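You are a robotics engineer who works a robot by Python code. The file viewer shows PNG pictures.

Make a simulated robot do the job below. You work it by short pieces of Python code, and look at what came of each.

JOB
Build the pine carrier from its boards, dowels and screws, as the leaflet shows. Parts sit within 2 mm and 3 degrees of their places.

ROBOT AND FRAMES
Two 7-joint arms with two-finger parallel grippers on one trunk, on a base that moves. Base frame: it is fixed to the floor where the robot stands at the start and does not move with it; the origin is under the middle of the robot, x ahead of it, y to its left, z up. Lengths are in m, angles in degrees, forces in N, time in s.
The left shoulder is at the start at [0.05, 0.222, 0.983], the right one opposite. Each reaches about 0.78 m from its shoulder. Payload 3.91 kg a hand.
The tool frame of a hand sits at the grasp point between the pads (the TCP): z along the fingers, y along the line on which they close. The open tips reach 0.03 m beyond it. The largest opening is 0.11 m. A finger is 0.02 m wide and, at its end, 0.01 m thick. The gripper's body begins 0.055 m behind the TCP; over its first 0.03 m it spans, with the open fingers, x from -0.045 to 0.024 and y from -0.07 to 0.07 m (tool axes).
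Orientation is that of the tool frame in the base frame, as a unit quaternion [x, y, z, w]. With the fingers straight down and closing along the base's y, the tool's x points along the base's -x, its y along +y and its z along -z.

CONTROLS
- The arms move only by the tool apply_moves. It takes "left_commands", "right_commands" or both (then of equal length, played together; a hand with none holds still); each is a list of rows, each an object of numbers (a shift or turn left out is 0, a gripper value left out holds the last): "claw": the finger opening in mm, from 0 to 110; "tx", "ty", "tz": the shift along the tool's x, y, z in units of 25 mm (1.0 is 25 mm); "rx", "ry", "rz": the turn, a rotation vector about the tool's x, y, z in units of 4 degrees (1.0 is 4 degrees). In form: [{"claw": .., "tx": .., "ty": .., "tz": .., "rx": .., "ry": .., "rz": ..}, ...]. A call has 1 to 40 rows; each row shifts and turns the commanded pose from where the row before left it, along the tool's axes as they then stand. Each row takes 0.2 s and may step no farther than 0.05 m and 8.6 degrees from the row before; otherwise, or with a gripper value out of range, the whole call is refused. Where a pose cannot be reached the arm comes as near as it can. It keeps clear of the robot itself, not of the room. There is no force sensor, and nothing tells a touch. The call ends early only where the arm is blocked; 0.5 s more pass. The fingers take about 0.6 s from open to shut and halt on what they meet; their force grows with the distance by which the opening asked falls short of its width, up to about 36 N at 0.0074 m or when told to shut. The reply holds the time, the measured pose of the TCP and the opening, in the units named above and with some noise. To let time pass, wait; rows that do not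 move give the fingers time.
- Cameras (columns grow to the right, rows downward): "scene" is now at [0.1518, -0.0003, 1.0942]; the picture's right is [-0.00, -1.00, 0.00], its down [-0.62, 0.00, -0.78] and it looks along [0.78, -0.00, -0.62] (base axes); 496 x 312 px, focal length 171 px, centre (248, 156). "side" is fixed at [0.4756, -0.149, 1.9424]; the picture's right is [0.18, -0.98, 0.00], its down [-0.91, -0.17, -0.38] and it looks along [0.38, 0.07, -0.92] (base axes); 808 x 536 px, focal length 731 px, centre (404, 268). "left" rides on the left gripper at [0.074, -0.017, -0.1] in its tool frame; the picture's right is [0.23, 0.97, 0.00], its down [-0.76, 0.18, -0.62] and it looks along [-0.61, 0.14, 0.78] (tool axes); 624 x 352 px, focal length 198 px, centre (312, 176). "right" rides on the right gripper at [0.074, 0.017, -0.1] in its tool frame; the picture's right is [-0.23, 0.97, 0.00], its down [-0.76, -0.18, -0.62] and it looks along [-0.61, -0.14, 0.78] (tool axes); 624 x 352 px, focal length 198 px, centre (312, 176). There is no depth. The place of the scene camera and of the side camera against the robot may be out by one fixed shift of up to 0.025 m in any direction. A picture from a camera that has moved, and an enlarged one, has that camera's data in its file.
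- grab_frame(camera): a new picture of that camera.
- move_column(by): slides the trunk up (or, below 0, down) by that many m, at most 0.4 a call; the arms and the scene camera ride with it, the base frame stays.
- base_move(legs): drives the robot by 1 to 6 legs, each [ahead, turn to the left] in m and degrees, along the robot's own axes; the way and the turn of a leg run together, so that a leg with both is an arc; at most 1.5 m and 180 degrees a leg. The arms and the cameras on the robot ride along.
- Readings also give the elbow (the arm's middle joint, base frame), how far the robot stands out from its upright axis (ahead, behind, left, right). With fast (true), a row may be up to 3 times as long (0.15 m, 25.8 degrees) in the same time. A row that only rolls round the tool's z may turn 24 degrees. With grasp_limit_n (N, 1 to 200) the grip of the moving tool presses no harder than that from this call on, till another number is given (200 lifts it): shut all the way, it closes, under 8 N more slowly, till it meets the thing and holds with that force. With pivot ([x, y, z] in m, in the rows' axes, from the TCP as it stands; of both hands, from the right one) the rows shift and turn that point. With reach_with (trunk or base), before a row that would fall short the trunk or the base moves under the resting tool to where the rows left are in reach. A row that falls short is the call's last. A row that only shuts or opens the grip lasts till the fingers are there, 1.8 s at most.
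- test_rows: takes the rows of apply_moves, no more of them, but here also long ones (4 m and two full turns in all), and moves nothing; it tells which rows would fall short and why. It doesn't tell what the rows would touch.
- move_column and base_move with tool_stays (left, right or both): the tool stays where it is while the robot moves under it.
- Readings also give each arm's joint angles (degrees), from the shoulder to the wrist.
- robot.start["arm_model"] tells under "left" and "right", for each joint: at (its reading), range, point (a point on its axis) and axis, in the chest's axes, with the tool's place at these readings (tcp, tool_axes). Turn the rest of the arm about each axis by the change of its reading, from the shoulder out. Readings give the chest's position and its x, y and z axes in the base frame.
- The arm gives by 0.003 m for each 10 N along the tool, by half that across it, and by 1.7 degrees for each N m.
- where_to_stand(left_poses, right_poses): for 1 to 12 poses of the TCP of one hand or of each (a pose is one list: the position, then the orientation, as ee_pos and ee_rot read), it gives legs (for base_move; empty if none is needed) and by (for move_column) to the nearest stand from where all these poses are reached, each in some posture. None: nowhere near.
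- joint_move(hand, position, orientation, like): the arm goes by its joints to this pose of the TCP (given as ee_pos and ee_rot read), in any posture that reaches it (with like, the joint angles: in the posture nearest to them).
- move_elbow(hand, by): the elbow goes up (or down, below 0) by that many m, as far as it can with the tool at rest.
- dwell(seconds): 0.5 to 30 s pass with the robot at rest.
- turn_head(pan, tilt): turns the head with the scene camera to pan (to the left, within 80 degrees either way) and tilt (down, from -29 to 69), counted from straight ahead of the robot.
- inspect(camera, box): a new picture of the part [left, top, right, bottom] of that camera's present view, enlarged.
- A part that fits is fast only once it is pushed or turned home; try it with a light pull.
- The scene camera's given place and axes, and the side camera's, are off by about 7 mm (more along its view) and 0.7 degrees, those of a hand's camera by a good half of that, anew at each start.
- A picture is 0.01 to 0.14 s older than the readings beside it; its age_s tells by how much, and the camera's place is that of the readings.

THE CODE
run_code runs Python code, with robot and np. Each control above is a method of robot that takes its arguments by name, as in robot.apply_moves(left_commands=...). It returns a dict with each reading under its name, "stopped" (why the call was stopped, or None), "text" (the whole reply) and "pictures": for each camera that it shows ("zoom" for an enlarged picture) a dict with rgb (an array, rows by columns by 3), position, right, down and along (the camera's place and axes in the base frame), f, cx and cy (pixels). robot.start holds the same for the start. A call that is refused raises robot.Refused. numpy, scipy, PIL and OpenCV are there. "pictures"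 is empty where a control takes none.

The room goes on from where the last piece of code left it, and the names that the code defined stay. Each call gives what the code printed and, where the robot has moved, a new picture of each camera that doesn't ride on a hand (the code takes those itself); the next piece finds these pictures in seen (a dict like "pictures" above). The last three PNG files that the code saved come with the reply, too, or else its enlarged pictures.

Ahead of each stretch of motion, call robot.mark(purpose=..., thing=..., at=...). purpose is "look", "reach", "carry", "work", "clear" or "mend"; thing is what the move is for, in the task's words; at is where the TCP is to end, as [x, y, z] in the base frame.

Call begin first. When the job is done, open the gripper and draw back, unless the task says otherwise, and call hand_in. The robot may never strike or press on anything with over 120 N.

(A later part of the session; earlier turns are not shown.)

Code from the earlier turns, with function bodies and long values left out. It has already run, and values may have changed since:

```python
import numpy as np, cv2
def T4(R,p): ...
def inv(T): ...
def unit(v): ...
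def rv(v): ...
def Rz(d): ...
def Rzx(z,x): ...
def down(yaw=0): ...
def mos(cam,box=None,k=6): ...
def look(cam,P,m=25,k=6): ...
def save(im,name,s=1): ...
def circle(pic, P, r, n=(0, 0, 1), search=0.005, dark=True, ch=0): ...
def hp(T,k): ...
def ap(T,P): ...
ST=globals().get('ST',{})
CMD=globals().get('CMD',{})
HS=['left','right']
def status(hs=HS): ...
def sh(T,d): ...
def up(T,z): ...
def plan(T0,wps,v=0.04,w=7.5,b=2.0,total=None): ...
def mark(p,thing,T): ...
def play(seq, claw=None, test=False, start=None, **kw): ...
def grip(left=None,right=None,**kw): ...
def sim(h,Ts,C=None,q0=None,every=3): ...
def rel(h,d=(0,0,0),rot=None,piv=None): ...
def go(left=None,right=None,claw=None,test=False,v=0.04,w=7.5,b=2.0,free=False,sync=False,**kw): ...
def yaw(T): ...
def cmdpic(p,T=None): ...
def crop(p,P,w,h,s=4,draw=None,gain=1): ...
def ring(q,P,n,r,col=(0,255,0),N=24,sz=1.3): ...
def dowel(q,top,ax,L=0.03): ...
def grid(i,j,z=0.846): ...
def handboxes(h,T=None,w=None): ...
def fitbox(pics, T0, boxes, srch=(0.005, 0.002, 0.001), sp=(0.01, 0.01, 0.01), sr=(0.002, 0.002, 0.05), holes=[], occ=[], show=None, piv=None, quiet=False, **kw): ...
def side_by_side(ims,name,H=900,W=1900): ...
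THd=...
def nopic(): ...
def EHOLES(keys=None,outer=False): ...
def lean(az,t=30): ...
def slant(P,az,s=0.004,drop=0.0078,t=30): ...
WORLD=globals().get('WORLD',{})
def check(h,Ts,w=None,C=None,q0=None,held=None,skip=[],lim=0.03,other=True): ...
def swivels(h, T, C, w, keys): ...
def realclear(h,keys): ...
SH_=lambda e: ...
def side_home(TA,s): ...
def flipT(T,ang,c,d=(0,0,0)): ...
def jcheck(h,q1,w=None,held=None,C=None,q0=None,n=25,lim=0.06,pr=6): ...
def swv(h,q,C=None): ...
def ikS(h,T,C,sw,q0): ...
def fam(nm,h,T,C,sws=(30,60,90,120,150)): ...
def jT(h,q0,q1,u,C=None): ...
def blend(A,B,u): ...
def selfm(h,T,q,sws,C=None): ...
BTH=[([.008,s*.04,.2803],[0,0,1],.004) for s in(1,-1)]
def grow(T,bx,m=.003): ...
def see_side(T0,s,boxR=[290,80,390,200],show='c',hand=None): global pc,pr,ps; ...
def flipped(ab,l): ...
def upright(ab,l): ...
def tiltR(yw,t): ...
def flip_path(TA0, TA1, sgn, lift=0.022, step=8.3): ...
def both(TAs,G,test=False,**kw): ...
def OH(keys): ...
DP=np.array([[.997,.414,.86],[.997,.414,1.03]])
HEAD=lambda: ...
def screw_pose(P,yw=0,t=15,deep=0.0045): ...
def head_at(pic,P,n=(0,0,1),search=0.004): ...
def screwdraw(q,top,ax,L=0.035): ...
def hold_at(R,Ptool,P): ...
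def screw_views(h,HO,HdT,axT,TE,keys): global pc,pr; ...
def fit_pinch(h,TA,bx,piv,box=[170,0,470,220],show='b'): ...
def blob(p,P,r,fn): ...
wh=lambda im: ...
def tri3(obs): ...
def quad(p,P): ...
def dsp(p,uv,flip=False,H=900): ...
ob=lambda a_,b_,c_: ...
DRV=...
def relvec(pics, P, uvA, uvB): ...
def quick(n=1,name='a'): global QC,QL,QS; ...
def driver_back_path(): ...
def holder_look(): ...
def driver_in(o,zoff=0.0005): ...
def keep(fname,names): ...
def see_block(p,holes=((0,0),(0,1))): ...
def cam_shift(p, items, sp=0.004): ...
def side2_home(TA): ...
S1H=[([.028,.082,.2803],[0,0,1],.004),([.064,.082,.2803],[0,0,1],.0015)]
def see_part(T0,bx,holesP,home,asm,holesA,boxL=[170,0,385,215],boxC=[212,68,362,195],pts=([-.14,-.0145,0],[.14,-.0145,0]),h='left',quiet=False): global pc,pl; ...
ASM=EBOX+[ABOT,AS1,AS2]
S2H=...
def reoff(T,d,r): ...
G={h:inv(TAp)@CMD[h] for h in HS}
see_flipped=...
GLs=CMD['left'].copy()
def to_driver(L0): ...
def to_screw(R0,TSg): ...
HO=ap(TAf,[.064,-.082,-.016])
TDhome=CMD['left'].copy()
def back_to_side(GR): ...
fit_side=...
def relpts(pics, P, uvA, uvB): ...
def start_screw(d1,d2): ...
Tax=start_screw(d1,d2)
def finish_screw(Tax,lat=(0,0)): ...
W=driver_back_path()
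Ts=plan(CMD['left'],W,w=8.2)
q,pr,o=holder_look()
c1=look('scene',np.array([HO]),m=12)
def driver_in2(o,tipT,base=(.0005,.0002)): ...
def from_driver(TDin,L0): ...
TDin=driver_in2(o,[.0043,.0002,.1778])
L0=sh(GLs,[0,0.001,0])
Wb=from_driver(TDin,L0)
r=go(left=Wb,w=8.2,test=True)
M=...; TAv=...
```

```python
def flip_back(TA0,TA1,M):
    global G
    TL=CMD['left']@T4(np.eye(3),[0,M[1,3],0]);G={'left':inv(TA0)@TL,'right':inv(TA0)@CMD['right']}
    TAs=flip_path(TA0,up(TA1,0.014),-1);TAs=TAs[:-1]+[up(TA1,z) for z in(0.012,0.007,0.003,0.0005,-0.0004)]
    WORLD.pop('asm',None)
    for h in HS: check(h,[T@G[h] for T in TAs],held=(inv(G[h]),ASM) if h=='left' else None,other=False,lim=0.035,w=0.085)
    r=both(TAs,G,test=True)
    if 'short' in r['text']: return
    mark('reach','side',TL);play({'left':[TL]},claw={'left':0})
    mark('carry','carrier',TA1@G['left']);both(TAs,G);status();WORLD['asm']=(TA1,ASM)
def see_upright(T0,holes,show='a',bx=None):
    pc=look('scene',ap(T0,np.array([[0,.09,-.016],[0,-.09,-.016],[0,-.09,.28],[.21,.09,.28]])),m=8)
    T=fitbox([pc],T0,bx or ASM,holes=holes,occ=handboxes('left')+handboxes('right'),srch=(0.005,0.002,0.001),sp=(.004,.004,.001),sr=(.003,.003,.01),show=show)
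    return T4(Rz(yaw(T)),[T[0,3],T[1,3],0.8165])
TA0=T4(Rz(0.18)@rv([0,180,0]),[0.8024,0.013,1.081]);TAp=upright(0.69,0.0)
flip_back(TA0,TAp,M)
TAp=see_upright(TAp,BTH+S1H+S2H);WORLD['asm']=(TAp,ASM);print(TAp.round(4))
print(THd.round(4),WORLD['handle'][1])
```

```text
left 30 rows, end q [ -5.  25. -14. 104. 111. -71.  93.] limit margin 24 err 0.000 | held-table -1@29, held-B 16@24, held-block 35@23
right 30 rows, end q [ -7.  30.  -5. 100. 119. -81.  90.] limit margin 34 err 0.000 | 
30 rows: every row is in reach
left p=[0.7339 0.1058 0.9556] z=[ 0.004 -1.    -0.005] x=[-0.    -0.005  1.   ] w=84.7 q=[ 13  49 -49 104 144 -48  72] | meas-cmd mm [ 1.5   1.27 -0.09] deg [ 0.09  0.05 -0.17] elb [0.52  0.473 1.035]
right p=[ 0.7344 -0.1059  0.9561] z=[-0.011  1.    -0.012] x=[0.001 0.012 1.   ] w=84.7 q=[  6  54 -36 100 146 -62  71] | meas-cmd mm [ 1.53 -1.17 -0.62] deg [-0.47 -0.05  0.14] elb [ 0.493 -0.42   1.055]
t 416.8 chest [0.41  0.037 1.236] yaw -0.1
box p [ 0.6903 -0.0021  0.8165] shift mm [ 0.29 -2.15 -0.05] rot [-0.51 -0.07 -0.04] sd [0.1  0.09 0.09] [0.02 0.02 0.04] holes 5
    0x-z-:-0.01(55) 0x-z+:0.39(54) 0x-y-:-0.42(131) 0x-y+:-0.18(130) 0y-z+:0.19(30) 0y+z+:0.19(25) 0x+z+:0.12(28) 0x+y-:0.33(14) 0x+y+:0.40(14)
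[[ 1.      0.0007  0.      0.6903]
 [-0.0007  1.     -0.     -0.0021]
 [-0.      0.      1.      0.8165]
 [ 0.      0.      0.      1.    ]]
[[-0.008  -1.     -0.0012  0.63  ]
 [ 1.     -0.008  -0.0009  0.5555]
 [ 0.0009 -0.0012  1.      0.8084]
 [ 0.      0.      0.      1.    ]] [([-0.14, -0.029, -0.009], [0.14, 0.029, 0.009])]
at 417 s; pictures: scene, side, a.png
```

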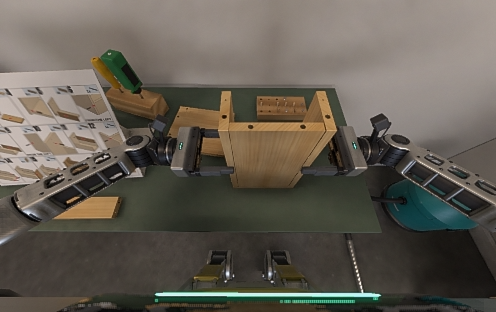

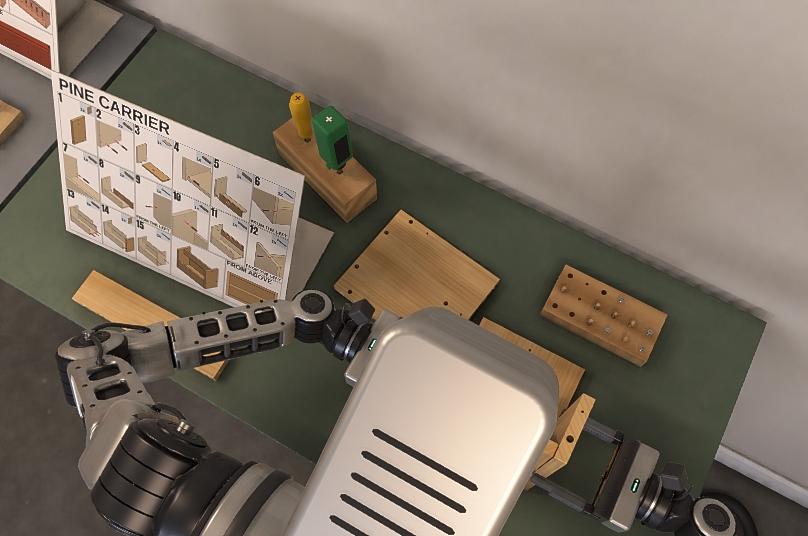

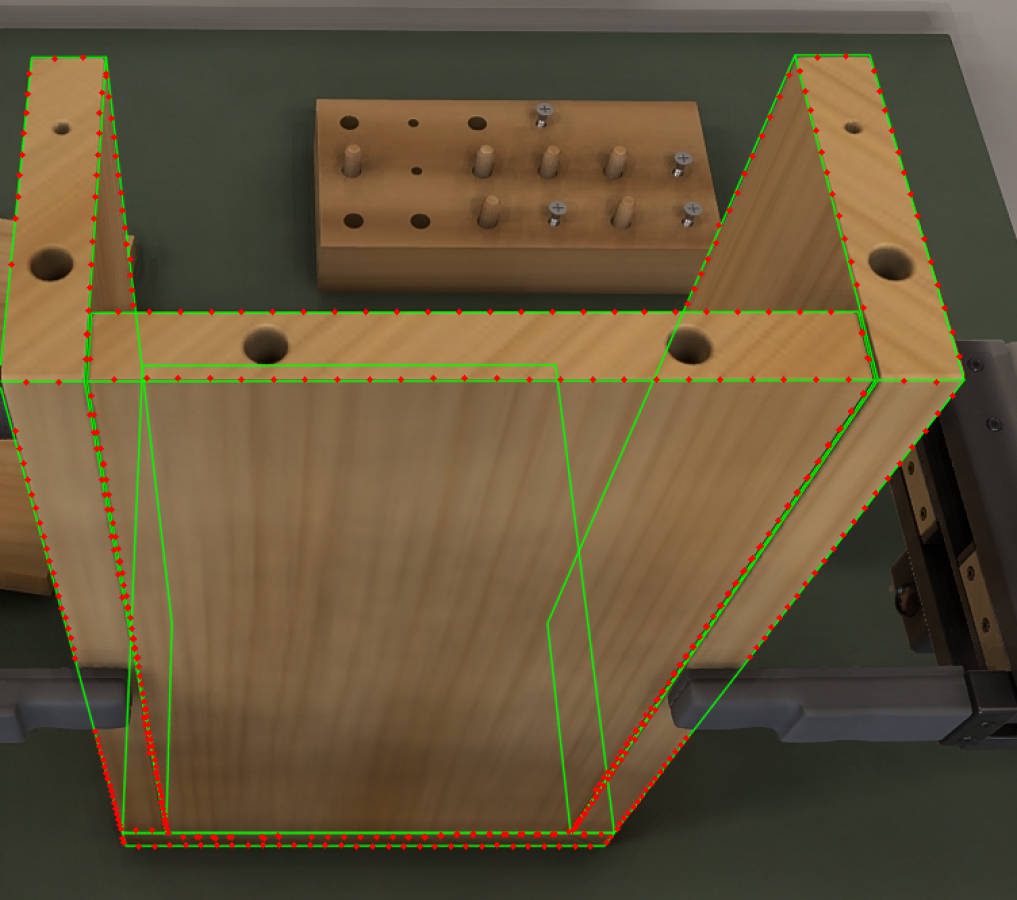

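```python
D=grid(1,0,0.8452)+[-.0012,-.0006,0];tD=20
def slantg(P,az,t=tD): return slant(P,az,s=.0015,drop=.0088,t=t)
TG=slantg(D,215)
R0=rel('right',[0,0,-.0012],rot=[.4,0,0]);L0=rel('left',[0,-.001,0],rot=[.4,0,0])
WR=[(sh(R0,[0,-0.045,0]),0.022),T4(blend(R0,TG,0.5)[:3,:3],[0.87,-0.17,0.96]),up(TG,0.05),(up(TG,0.02),0.015)]
HB=WORLD['handle'][1];yH=yaw(THd)-90
TH=T4(down(-90+yH),[THd[0,3],THd[1,3],THd[2,3]+0.0235])
WL=[(sh(L0,[0,0.03,0]),0.02),T4(Rzx([0,-0.85,-0.53],[-0.6,0,0.8]),[0.66,0.23,0.97]),T4(Rzx([0,-0.4,-0.92],[-1,0.2,0]),[0.62,0.42,0.94]),up(TH,0.06),(up(TH,0.035),0.015)]
TsL=plan(L0,WL,w=8.3);TsR=plan(R0,WR,w=8.3,total=len(TsL)-4)
qL=check('left',TsL,w=0.102,lim=0.05);sim('left',TsL,every=6);qR=check('right',TsR,w=0.06,lim=0.05)
r=play({'left':[L0]+TsL+[TH],'right':[R0]+TsR+[TG]},test=True)
H=hp(TAp,'hd');Ti=slantg(H+[0,0,0.036],305)
W2=[(up(TG,0.01),0.006),(up(TG,0.038),0.014),slantg([0.93,-0.02,0.88],260),up(Ti,0.012),(Ti,0.012),(up(Ti,-0.02),0.005)]
check('right',plan(TG,W2,w=8.2),w=0.008,q0=qR,lim=0.06);print(swivels('right',Ti,ST['C'],0.01,['asm']));nopic()
```

```text
left 30 rows, end q [ -40.   48.   36.  106.   57.  -88. -100.] limit margin 17 err 0.000 | fing-asm 8@0, wrist-leaflet 50@2, fing-leaflet 32@29, fing-handle 29@29, fing-table 36@29
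   0 [  5.  44. -36. 105. 133. -54.  80.] err 0.000 elb [0.5  0.46 1.01]
   6 [-17.  49.  -3. 121. 110. -70.  72.] err 0.000 elb [0.42 0.49 1.04]
   12 [-39.  55.  27. 125.  99. -86.  33.] err 0.000 elb [0.37 0.51 1.1 ]
   18 [-46.  50.  42. 120.  81. -96. -22.] err 0.000 elb [0.34 0.5  1.1 ]
   24 [-44.  52.  40. 112.  66. -94. -76.] err 0.000 elb [0.35 0.5  1.1 ]
   29 [ -40.   48.   36.  106.   57.  -88. -100.] err 0.000 elb [0.35 0.49 1.08]
right 26 rows, end q [ 64.  14. -77.  60.  61. -63.  11.] limit margin 21 err 0.000 | fing-asm -7@0, fing-block 22@25, fore-asm 42@25
32 rows: every row is in reach
right 22 rows, end q [ 59.  20. -80.  71.  83. -75. -78.] limit margin 36 err 0.000 | fore-asm 36@21, fing-table 20@21, fing-block 3@0, fing-asm 4@21, body-asm 44@16
(np.float64(0.491), [46, 46, 43, 35, 27, -14])
at 417 s; pictures: scene, side
```

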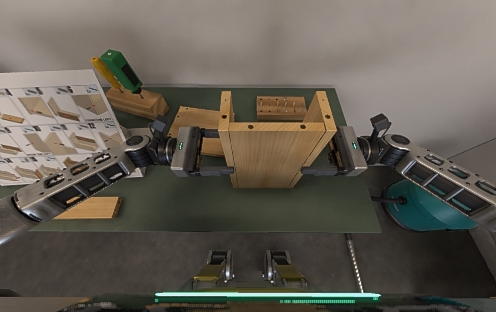

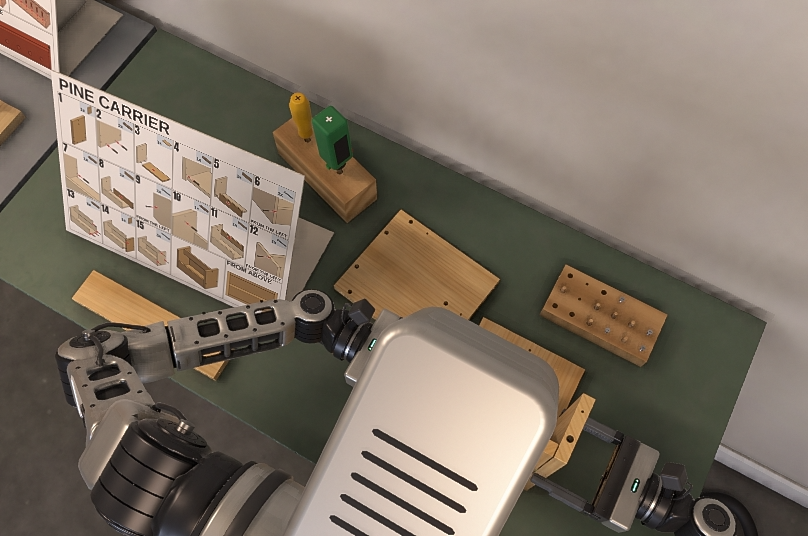

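```python
mark('reach','dowel',TG)
play({'left':[L0,L0]+TsL,'right':[R0,R0]+TsR},claw={'left':{1:102,16:76},'right':{1:102,8:18}});status();realclear('right',['asm'])
pr=cmdpic(mos('right',[235,60,400,190]))
it=[]
for ij,r_ in(((0,0),.0045),((0,1),.0045),((2,0),.0045),((1,1),.0025),((2,1),.0025)):
    P=grid(*ij,z=.831);o=circle(pr,P,r_,search=.004)
    if o and o[2]>.8 and abs(o[1]/r_-1)<.1: it.append((P,pr.p(o[0])));print(ij,((o[0]-P)*1e3).round(2),round(o[1]*1e3,2))
d,e=cam_shift(pr,it);print((d*1e3).round(2),e)
Dm=grid(1,0,.8452)+d;q=crop(pr,Dm,300,300,3,gain=1.4);dowel(q,Dm,[0,0,-1],L=.0142);save(q,'a')
pl=cmdpic(mos('left',[200,0,460,230],k=3))
Th_=fitbox([pl],THd,HB,occ=handboxes('left',CMD['left']),srch=(0.005,0.002,0.001),sp=(.004,.002,.004),sr=(.003,.003,.01),sil=True,show='b');print(Th_.round(4))
```

```text
left p=[0.63   0.5555 0.8659] z=[-0.006  0.003 -1.   ] x=[-0.007  1.     0.003] w=75.8 q=[  7 104 -60 106  92 -36 -83] | meas-cmd mm [ 0.03 -0.   -0.99] deg [ 0.16  0.34 -0.04] elb [0.462 0.556 1.292]
right p=[ 0.9924 -0.0119  0.8841] z=[ 0.283  0.191 -0.94 ] x=[-0.768 -0.541 -0.341] w=17.9 q=[ 59  12 -68  60  54 -67   8] | meas-cmd mm [ 0.5  -0.31 -0.48] deg [-0.32 -0.16  0.04] elb [ 0.714 -0.23   1.092]
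t 423.9 chest [0.41  0.038 1.236] yaw -0.1
swivel -118 {'asm': 35}
(0, 0) [-1.64 -0.26  0.  ] 4.55
(0, 1) [-1.7  -0.45  0.  ] 4.54
(1, 1) [-1.7  -0.38  0.  ] 2.55
(2, 1) [-1.8  -0.31  0.  ] 2.53
[-1.72 -0.37  0.03] [-0.5 -0.7  0.8  0.2  0.1  0.1 -0.5  0.4]
box p [0.6301 0.5555 0.8097] shift mm [0.07 0.   1.3 ] rot [-0.05 -0.    0.01] sd [0.07 2.   0.28] [0.15 0.17 0.07] holes 0
    0y-z+:-0.00(27) 0y+z+:-0.00(25)
[[-0.0083 -1.     -0.0012  0.6301]
 [ 1.     -0.0083 -0.      0.5555]
 [ 0.     -0.0012  1.      0.8097]
 [ 0.      0.      0.      1.    ]]
at 424 s; pictures: scene, side, a.png, b.png
```

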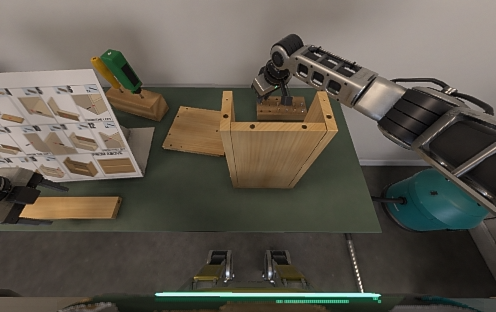

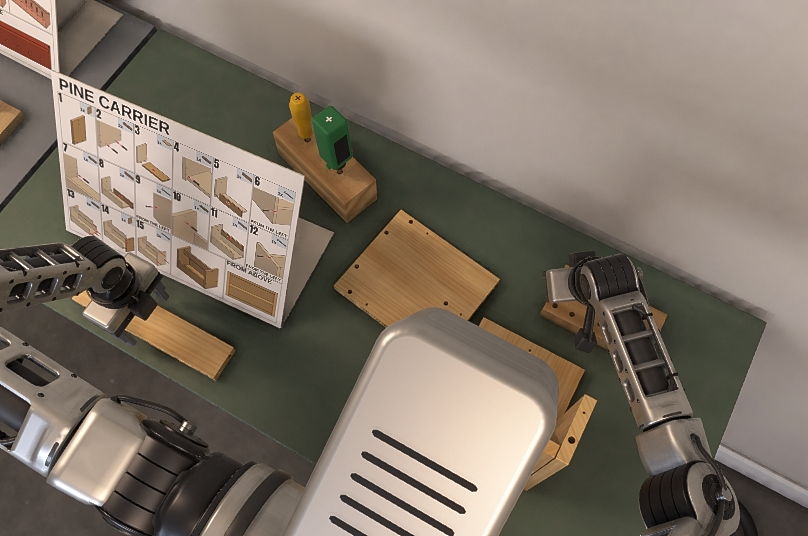

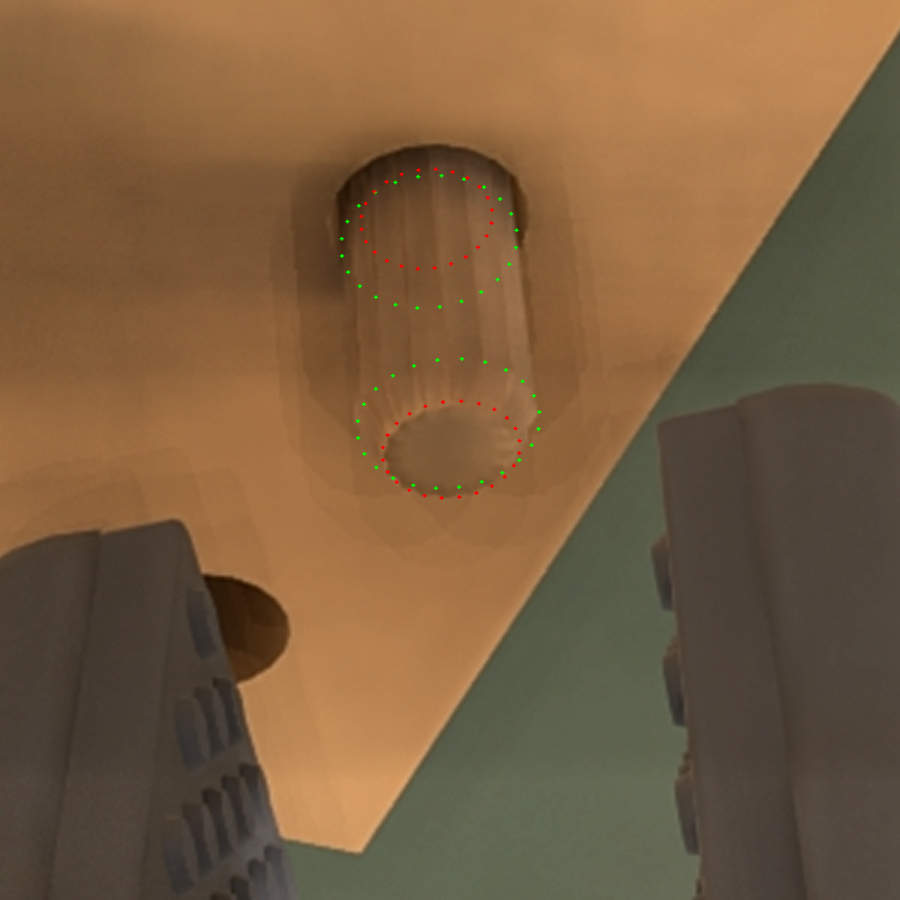

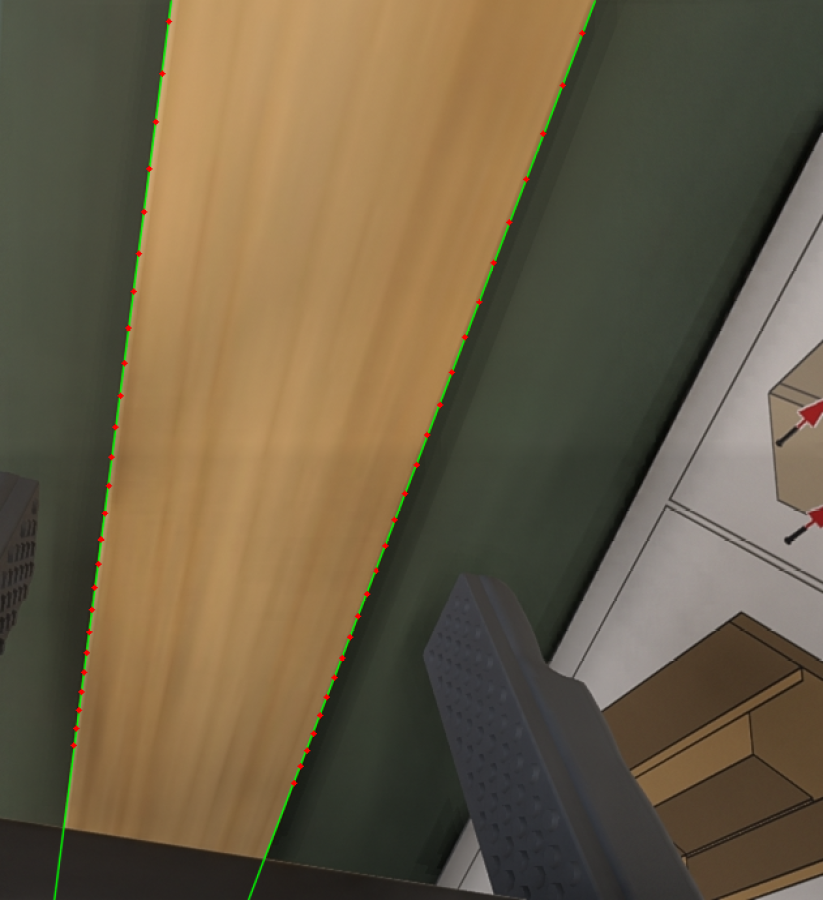

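```python
def handle_home(TA): return TA@T4(np.array([[0,1.,0],[0,0,1],[1,0,0]]),[.181,0,.14])
GH=T4(np.diag([1.,-1,-1]),[0,0,.0235]);TfH=handle_home(TAp)@inv(GH);print(TfH.round(3))
TH=T4(down(-90+yaw(Th_)-90),[Th_[0,3],Th_[1,3],Th_[2,3]+0.0235])
wH=up(TfH,0.028)
WL=[(up(TH,0.04),0.02),T4(Rzx([0,-0.1,-1],[-0.5,0.86,0]),[0.61,0.47,0.96]),T4(Rzx([0,-0.5,-0.87],[-1,0.1,0]),[0.64,0.32,1.0]),T4(Rzx([0,-0.9,-0.45],[-0.55,0,0.83]),[0.79,0.20,1.01]),sh(wH,[0,0.06,0.012]),(wH,0.018)]
TsL=plan(TH,WL,w=8.4);print(len(TsL));check('left',TsL[2:],w=0.058,held=(GH,HB),lim=0.06,skip=['handle'],other=False);sim('left',TsL,every=5)
r=play({'left':[TH]+TsL},test=True)
print(swv('left',ST['left_joint angles']));selfm('left',CMD['left'],np.array(ST['left_joint angles']),range(60,151,15));nopic()
```

```text
[[ 0.    -1.    -0.001  0.871]
 [ 0.     0.001 -1.     0.021]
 [ 1.     0.     0.     0.956]
 [ 0.     0.     0.     1.   ]]
32
left 30 rows, end q [ 25.  11. -25.  77. 108. -69.  96.] limit margin 8 err 0.000 | fing-table 42@0, fing-leaflet 56@0, held-table 39@0, held-leaflet 57@12, held-chest 56@13, held-asm -2@22, fore-leaflet 24@21, wrist-leaflet 16@21, held-B 39@23, fing-asm 27@22, body-asm 32@28, held-block 56@29
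   0 [  6.  99. -61. 102.  88. -34. -82.] err 0.000 elb [0.47 0.56 1.27]
   5 [ 18. 117. -64. 125.  97. -39. -56.] err 0.000 elb [0.43 0.53 1.35]
   10 [ 32. 113. -63. 134. 109. -52. -14.] err 0.000 elb [0.42 0.54 1.32]
   15 [ 38.  95. -60. 130. 118. -55.  28.] err 0.000 elb [0.46 0.56 1.25]
   20 [ 30.  69. -45. 112. 125. -59.  61.] err 0.000 elb [0.53 0.53 1.14]
   25 [ 24.  31. -28.  88. 117. -70.  90.] err 0.000 elb [0.58 0.4  1.01]
   30 [ 25.  12. -25.  77. 108. -69.  96.] err 0.000 elb [0.6  0.31 0.98]
   31 [ 25.  11. -25.  77. 108. -69.  96.] err 0.000 elb [0.6  0.31 0.98]
33 rows: every row is in reach
40.6682359880869
   sw 60 [  75.  104. -115.  106.   81.  -51.  -85.] e 0.00 [0.408 0.553 1.241]
   sw 75 [ 107.  111. -137.  106.   74.  -63.  -88.] e 0.00 [0.376 0.543 1.194]
   sw 90 [ 125.  120. -144.  106.   67.  -74.  -92.] e 0.00 [0.356 0.523 1.143]
   sw 105 [ 137.  130. -144.  106.   59.  -85.  -98.] e 0.00 [0.35  0.496 1.092]
   sw 120 [ 147.  139. -142.  106.   50.  -95. -105.] e 0.00 [0.356 0.464 1.045]
   sw 135 [ 155.  147. -139.  106.   42. -103. -112.] e 0.19 [0.374 0.433 1.009]
   sw 150 [ 157.  147. -139.  105.   41. -104. -113.] e 1.55 [0.38  0.433 1.007]
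at 424 s; pictures: scene, side
```

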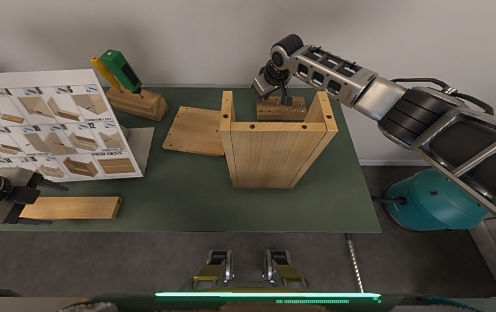

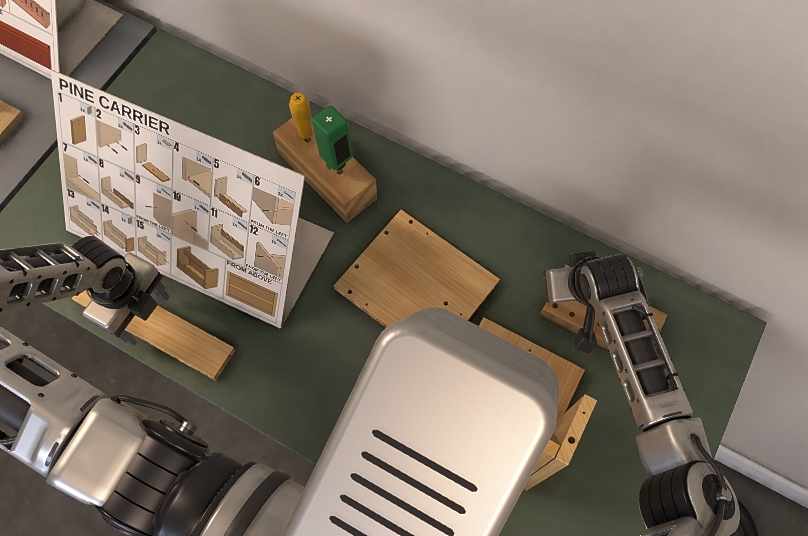

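```python
WLh=[(up(TH,0.04),0.02),T4(Rzx([0,-0.1,-1],[-0.5,0.86,0]),[0.61,0.47,0.96]),T4(Rzx([0.05,-0.5,-0.87],[-1,0.1,0]),[0.635,0.34,1.0]),T4(Rzx([0.45,-0.85,-0.25],[-0.15,-.2,1]),[0.72,0.21,1.01]),T4(Rzx([0.4,-0.92,0],[0,0,1]),[0.855,0.15,1.0]),sh(wH,[0,0.035,0.005]),(wH,0.016)]
TsL=plan(TH,WLh,w=8.4);print(len(TsL));check('left',TsL[2:],w=0.058,held=(GH,HB),lim=0.06,skip=['handle'],other=False)
r=play({'left':[TH]+TsL},test=True);nopic()
```

```text
37
left 35 rows, end q [ 25.  11. -25.  77. 108. -69.  96.] limit margin 0 err 0.187 | fing-table 43@0, fing-leaflet 56@0, held-table 39@0, held-leaflet 33@15, held-chest 44@17, held-asm 28@34, held-B 39@29, fing-asm 40@27, wrist-leaflet 35@28, fore-leaflet 43@28, body-asm 32@33, held-block 56@34
38 rows: left hand would fall short: row 27, 28, 29, 30, 31, 32, 33, 34, 35, 36, 37 (row 27: joint 3, 5 at its end (1 is at the shoulder); short by 0.012 m and 8.0 degrees; another posture of the arm reaches the last pose; with reach_with the robot looks for a place from which the rows are in reach)
at 424 s; pictures: scene, side
```

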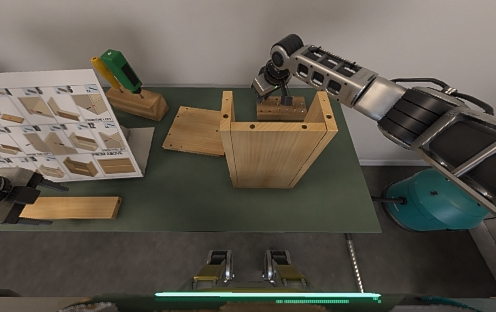

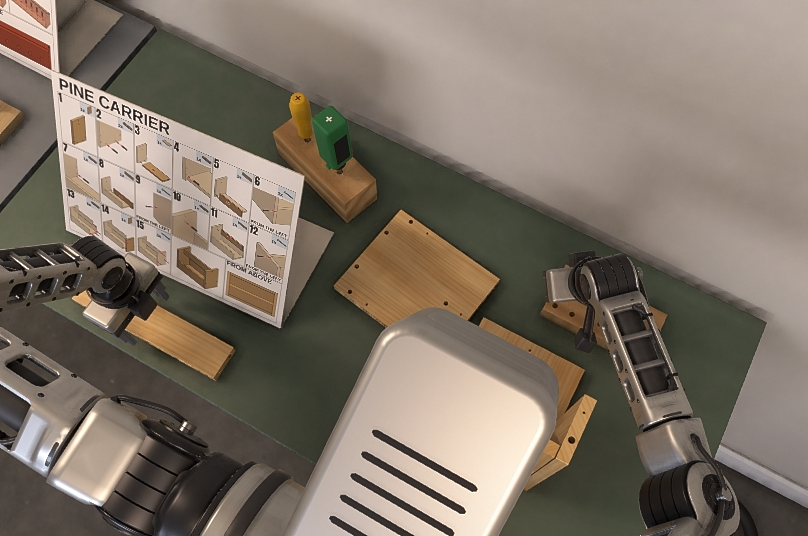

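```python
for p4,p5 in (([0.72,0.245,1.03],[0.845,0.165,1.03]),([0.73,0.25,1.05],[0.855,0.18,1.05])):
    WLh=[(up(TH,0.04),0.02),T4(Rzx([0,-0.1,-1],[-0.5,0.86,0]),[0.61,0.47,0.96]),T4(Rzx([0,-0.5,-0.87],[-1,0.0,0]),[0.635,0.33,1.01]),T4(Rzx([0,-0.8,-0.6],[-0.3,-.57,.76]),p4),T4(Rzx([0.05,-0.87,-0.5],[0,-.5,.87]),p5),sh(wH,[0,0.035,0.008]),(wH,0.016)]
    TsL=plan(TH,WLh,w=8.4);print(len(TsL));check('left',TsL[2:],w=0.058,held=(GH,HB),lim=0.06,skip=['handle'],other=False)
    r=play({'left':[TH]+TsL},test=True)
nopic()
```

```text
34
left 32 rows, end q [ 25.  12. -26.  77. 109. -68.  95.] limit margin 7 err 0.000 | fing-table 43@0, fing-leaflet 56@0, held-table 40@0, held-leaflet 33@15, held-chest 48@14, held-asm 17@23, fore-leaflet 45@25, wrist-leaflet 37@25, fing-asm 42@25, held-B 50@26, body-asm 32@30, held-block 56@31
35 rows: every row is in reach
34
left 32 rows, end q [ 25.  12. -26.  77. 109. -68.  95.] limit margin 7 err 0.000 | fing-table 43@0, fing-leaflet 56@0, held-table 40@0, held-leaflet 32@15, held-chest 52@14, held-asm 28@31, fore-leaflet 39@25, wrist-leaflet 31@25, fing-asm 49@27, held-B 53@27, body-asm 32@30, held-block 56@31
35 rows: every row is in reach
at 424 s; pictures: scene, side
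```

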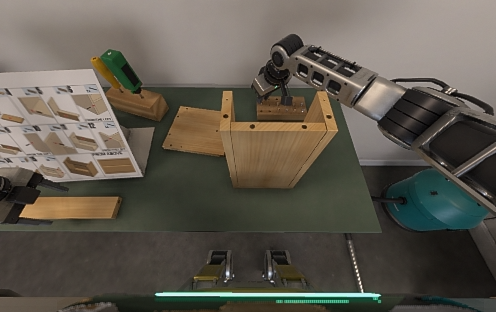

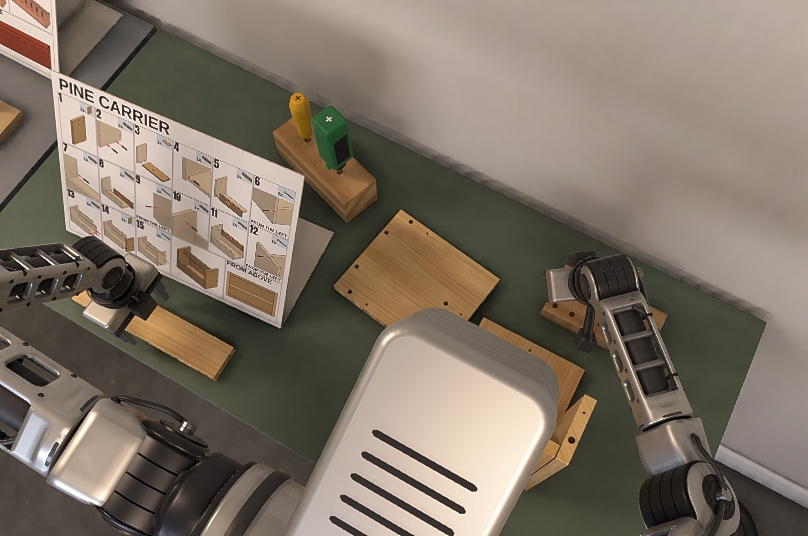

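```python
TAp=see_upright(TAp,BTH+S1H+S2H,show=None);WORLD['asm']=(TAp,ASM);H=hp(TAp,'hd')
TG=slantg(Dm,215);topT=ap(inv(TG),Dm);axD=TG[:3,:3].T@np.array([0,0,-1.])
mark('reach','dowel',TG)
go(right=[(up(TG,0.012),0.008),(TG,0.006)],left=[(TH,0.01)],b=1.5,sync=True);grip(left=0,right=0);status()
Ti=slantg(H+[-.001,-.001,0.036],310)
W2=[(up(TG,0.01),0.006),(up(TG,0.038),0.014),slantg([0.93,-0.015,0.88],260),up(Ti,0.012),(Ti,0.012)]
mark('carry','dowel',Ti);go(right=W2,w=8.2);status(['right']);realclear('right',['asm'])
pr=cmdpic(mos('right',[190,0,440,200]))
top=ap(CMD['right'],topT);ax=CMD['right'][:3,:3]@axD
occ=handboxes('right',CMD['right'])+[(T4(np.eye(3),top),[-.008,-.008,-.036],[.008,.008,.002])]
TAr=fitbox([pr],TAp,ASM,holes=EHOLES(['hd','hs']),occ=occ,srch=(0.005,0.002,0.001),sp=(.004,.004,.002),sr=(.005,.005,.01),show='b',piv=[.165,0,0])
Hm=hp(TAr,'hd')
q=crop(pr,top+ax*.018,330,330,3,gain=1.7);dowel(q,top,ax);ring(q,Hm,[0,0,1],.004,(0,200,255));save(q,'a')
```

```text
box p [ 0.6908 -0.0021  0.8156] shift mm [ 0.53  0.02 -0.91] rot [-0.05 -0.08 -0.  ] sd [0.1  0.09 0.09] [0.02 0.02 0.03] holes 5
    0x-z-:0.38(49) 0x-z+:0.19(49) 0x-y-:-0.28(140) 0x-y+:-0.18(139) 0y-z+:0.19(30) 0y+z+:0.17(26) 0x+z+:0.09(28) 0y-z-:0.46(1) 0x+y-:0.30(14) 0x+y+:0.40(14)
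left p=[0.6301 0.5563 0.8322] z=[-0.     0.002 -1.   ] x=[-0.01   1.     0.002] w=57.9 q=[  5  98 -61 101  88 -34 -82] | meas-cmd mm [ 0.02  0.84 -0.99] deg [0.1  0.02 0.11] elb [0.469 0.558 1.26 ]
right p=[ 0.9915 -0.0123  0.8647] z=[ 0.282  0.192 -0.94 ] x=[-0.768 -0.542 -0.341] w=6.5 q=[ 58  11 -69  57  53 -64   7] | meas-cmd mm [ 0.13 -0.87  0.07] deg [-0.29 -0.16  0.12] elb [ 0.715 -0.222  1.085]
t 426.2 chest [0.41  0.038 1.236] yaw -0.1
right p=[ 0.8601 -0.012   0.8717] z=[-0.215  0.263 -0.941] x=[ 0.605 -0.72  -0.34 ] w=6.5 q=[ 58  20 -75  73  81 -81 -82] | meas-cmd mm [-0.39 -2.06 -0.2 ] deg [ 0.04 -0.28 -0.03] elb [ 0.706 -0.272  1.091]
t 430.3 chest [0.41  0.038 1.236] yaw -0.1
swivel -110 {'asm': 37}
box p [ 0.6913 -0.0019  0.8172] shift mm [ 0.48  0.18 -0.46] rot [-0.07  0.41 -0.02] sd [0.02 0.04 0.07] [0.07 0.05 0.03] holes 1
    0y-z-:0.02(12) 0y-z+:-0.01(6) 0y+z+:0.01(7) 0x+z-:0.01(39) 0x+z+:0.00(26) 0x+y+:0.01(2)
at 430 s; pictures: scene, side, b.png, a.png
```

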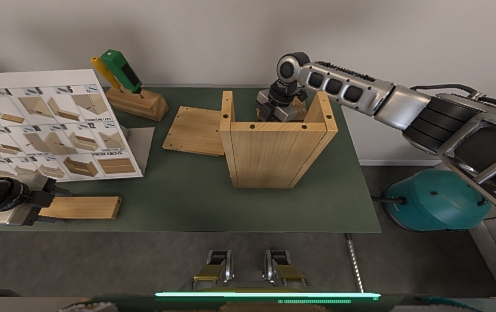

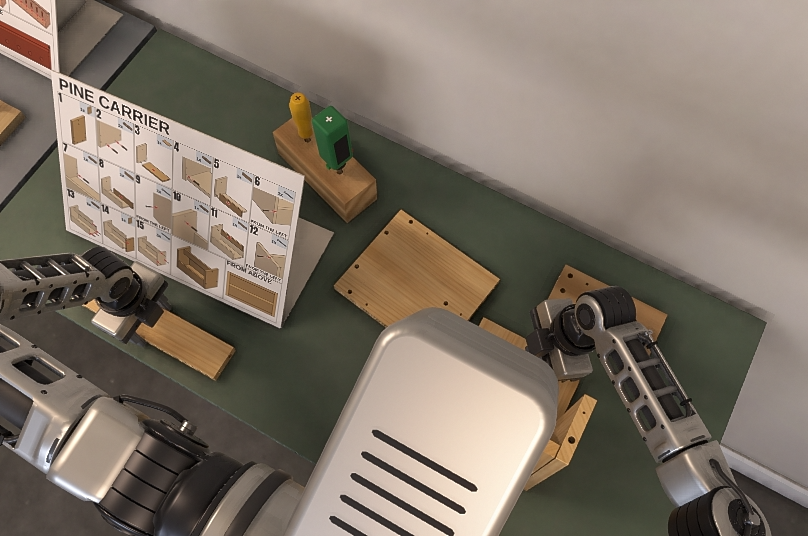

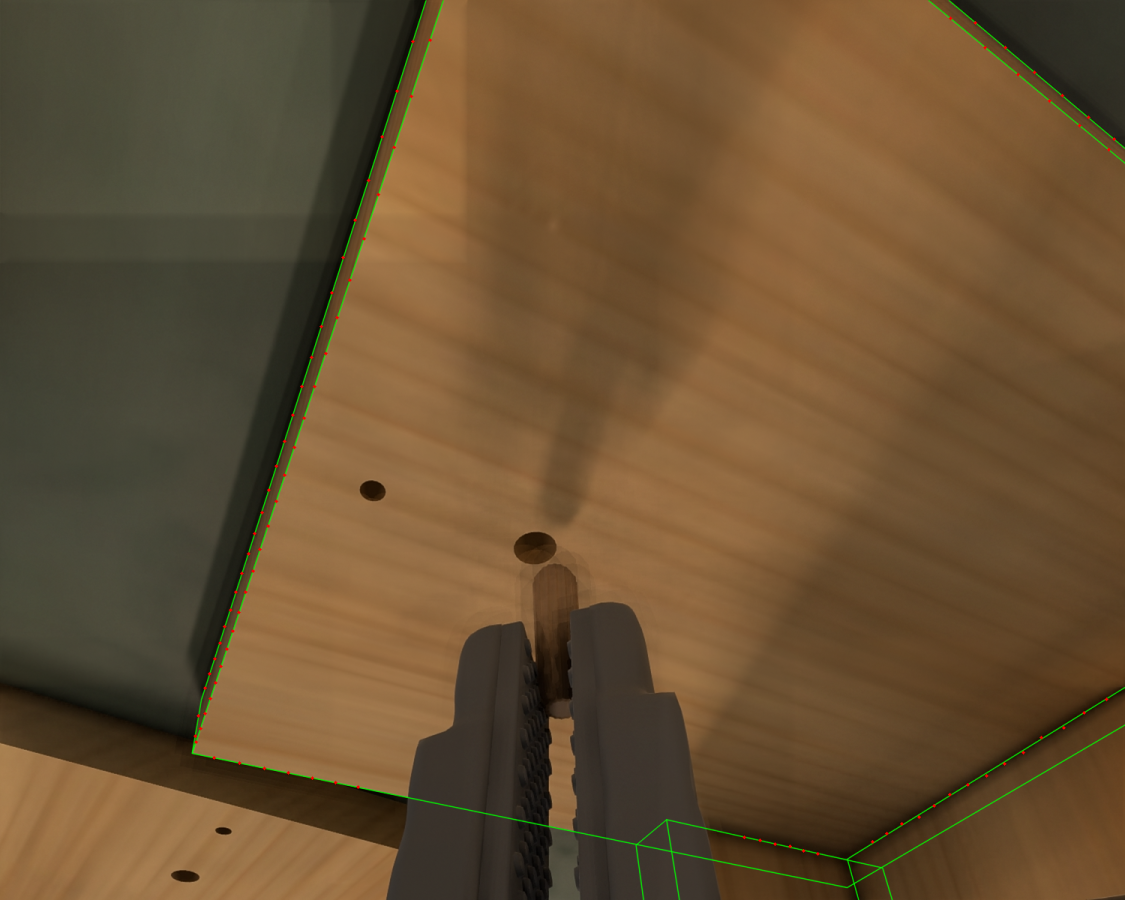

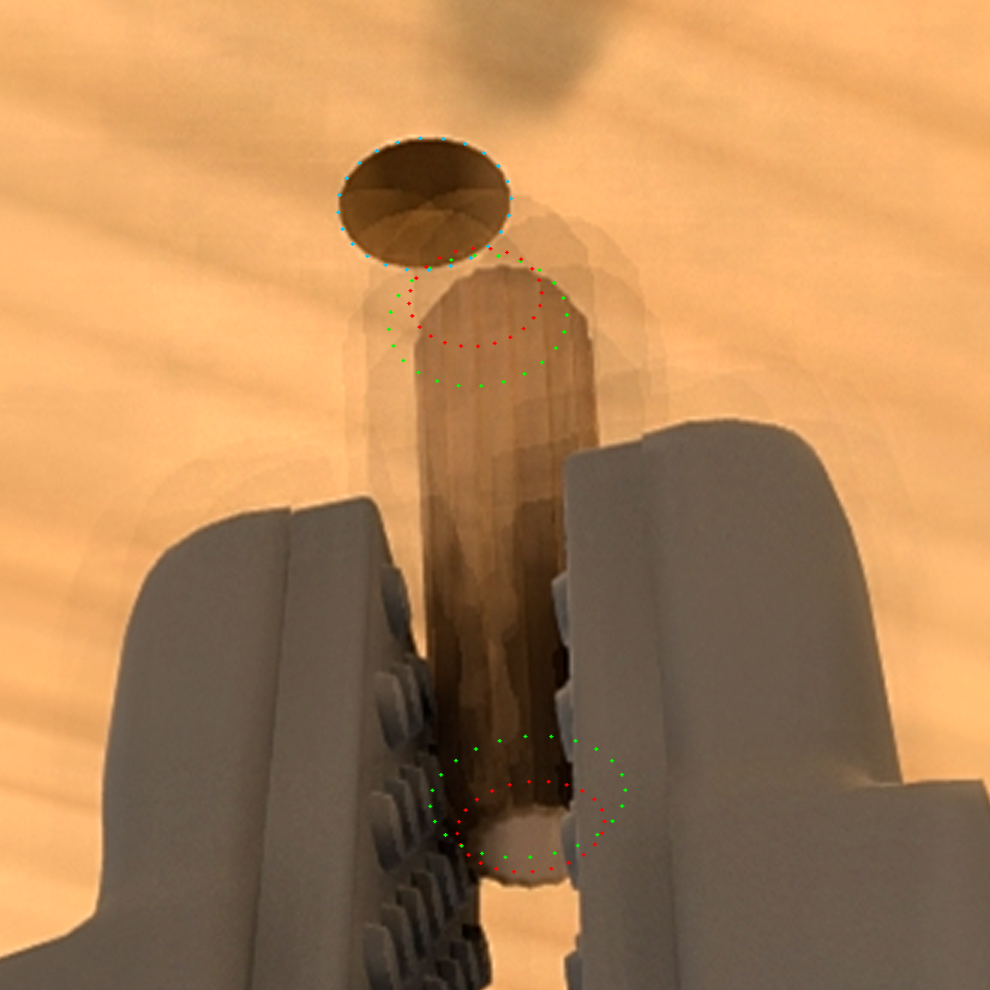

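```python
def dowel_adj(h,top,ax,du,dz,dyTop,dyTip,duTip=0):
    Rr=CMD[h][:3,:3];uu=unit(Rr[:,0]*[1,1,0]);t2=top+Rr[:,1]*dyTop*1e-3+uu*du*1e-3+[0,0,dz*1e-3];p2=t2+ax*.03+Rr[:,1]*(dyTip-dyTop)*1e-3+uu*duTip*1e-3;return t2,p2,unit(p2-t2),uu
top2,tip2,ax2,uu=dowel_adj('right',top,ax,-0.6,0.5,0,1.15)
q=crop(pr,top+ax*.018,330,330,3,gain=1.7);dowel(q,top2,ax2);ring(q,Hm,[0,0,1],.004,(0,200,255));save(q,'b');print('tip->hole',((Hm-tip2)*1e3).round(2))
nA=TAr[:3,2];rot=np.degrees(np.cross(ax2,-nA));print(rot.round(2))
T0=rel('right',Hm-tip2,rot=rot*0.7,piv=tip2);Tend=sh(T0,-nA*0.014-uu*0.0008)
mark('work','dowel',Tend)
go(right=[(sh(T0,nA*0.0025),0.003),(sh(T0,-nA*0.004),0.003),(Tend,0.004)],b=1.5);status(['right'])
pr=cmdpic(mos('right',[270,85,370,175]));save(pr,'a',1.6)
```

```text
tip->hole [ 2.74  1.46 -6.96]
[ 1.35 -1.28 -0.01]
right p=[ 0.8624 -0.0101  0.8571] z=[-0.203  0.276 -0.939] x=[ 0.61  -0.715 -0.342] w=6.5 q=[ 57  19 -75  70  80 -78 -85] | meas-cmd mm [ 0.55 -1.38  6.17] deg [-0.07 -0.13 -0.04] elb [ 0.705 -0.266  1.086]
t 432.1 chest [0.407 0.036 1.235] yaw -0.1
at 432 s; pictures: scene, side, b.png, a.png
```

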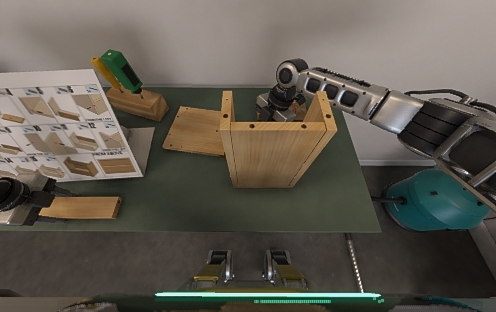

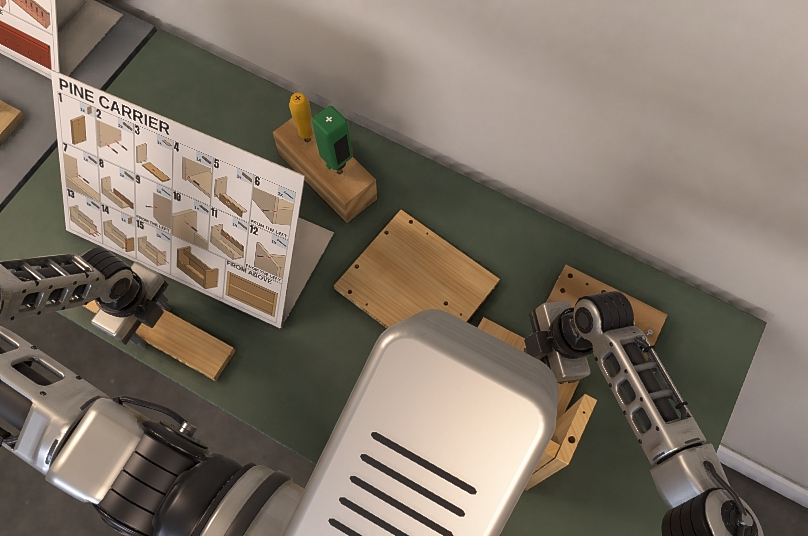

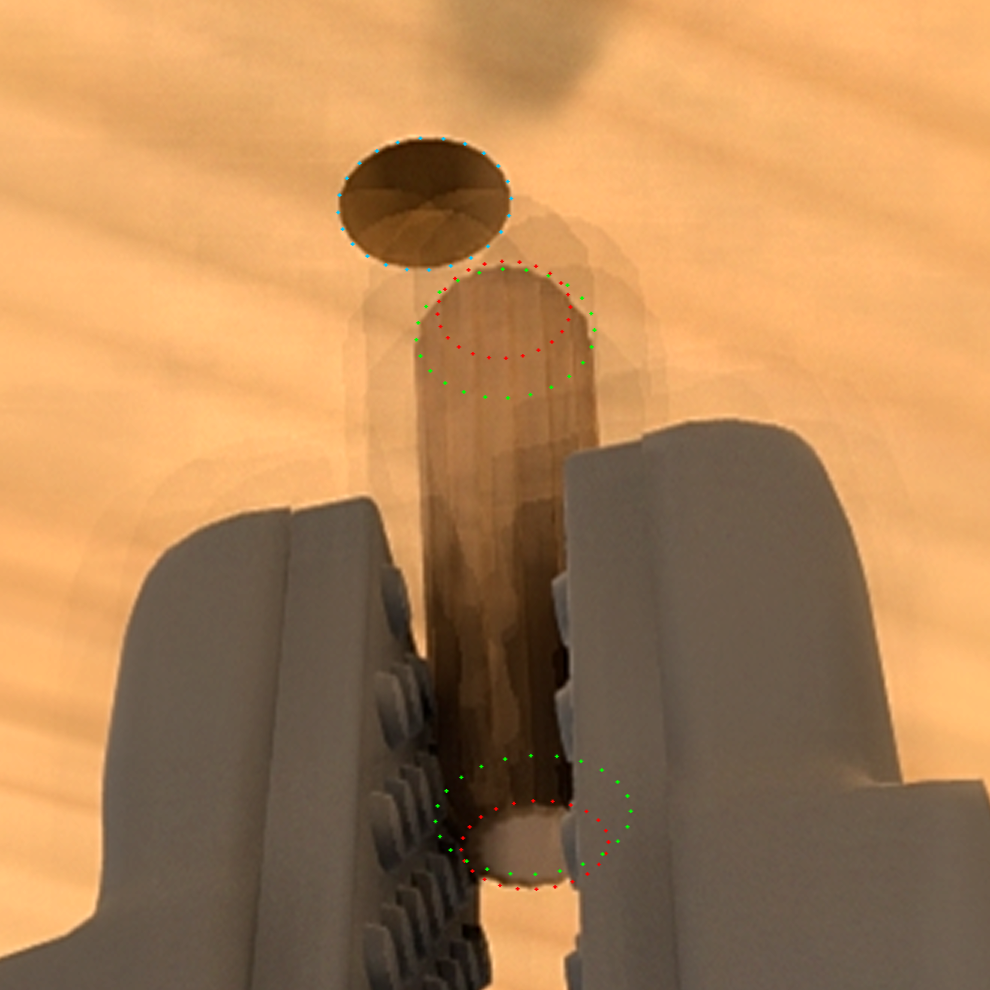

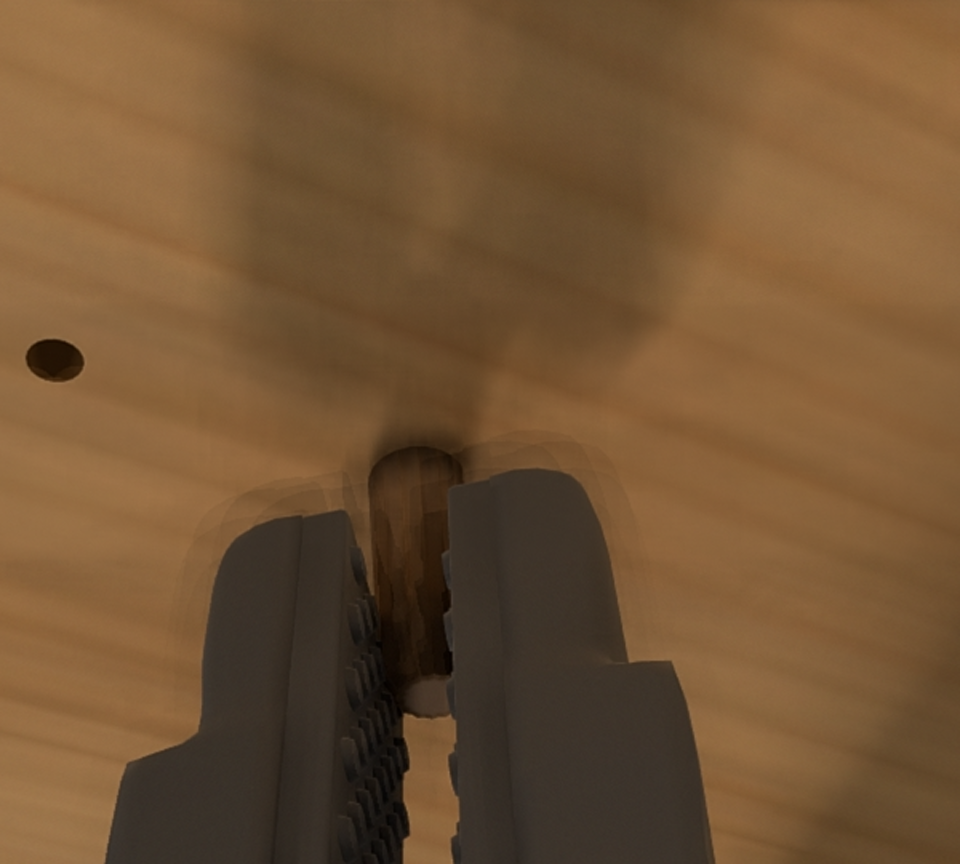

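```python
def corner2(P,az,t=20): R,u=lean(az,t);return T4(R,np.asarray(P)-R@[0.008,0,0.0298])
Tc=corner2(Hm+[0,0,0.0188],310);u_=lean(310)[1]
mark('work','dowel',Tc)
play({'right':[rel('right',[0,0,0.005])]},claw={'right':15})
go(right=[(rel('right',[0,0,0.016]),0.01),up(Tc,0.009)],b=1.5,claw={'right':{2:0}})
go(right=[(up(Tc,0.003),0.006),(sh(up(Tc,-0.0145),-u_*.001),0.005)],b=1.5);status(['right'])
mark('clear','dowel',up(Tc,0.014));go(right=[(up(Tc,0.014),0.014)],b=1.5)
pr=cmdpic(mos('right',[270,80,370,165]));q=crop(pr,Hm+[0,0,.012],330,330,3,gain=1.9)
dowel(q,Hm+[0,0,.0188],[0,0,-1],L=.0188);ring(q,Hm,[0,0,1],.004,(0,200,255));save(q,'a')
```

```text
right p=[ 0.8606 -0.0046  0.8623] z=[-0.215  0.267 -0.939] x=[ 0.603 -0.72  -0.343] w=3.9 q=[ 57  18 -75  70  80 -80 -83] | meas-cmd mm [ 3.18 -1.24 11.22] deg [ 0.26 -0.26 -0.17] elb [ 0.704 -0.262  1.087]
t 435.8 chest [0.409 0.036 1.236] yaw -0.1
at 437 s; pictures: scene, side, a.png
```

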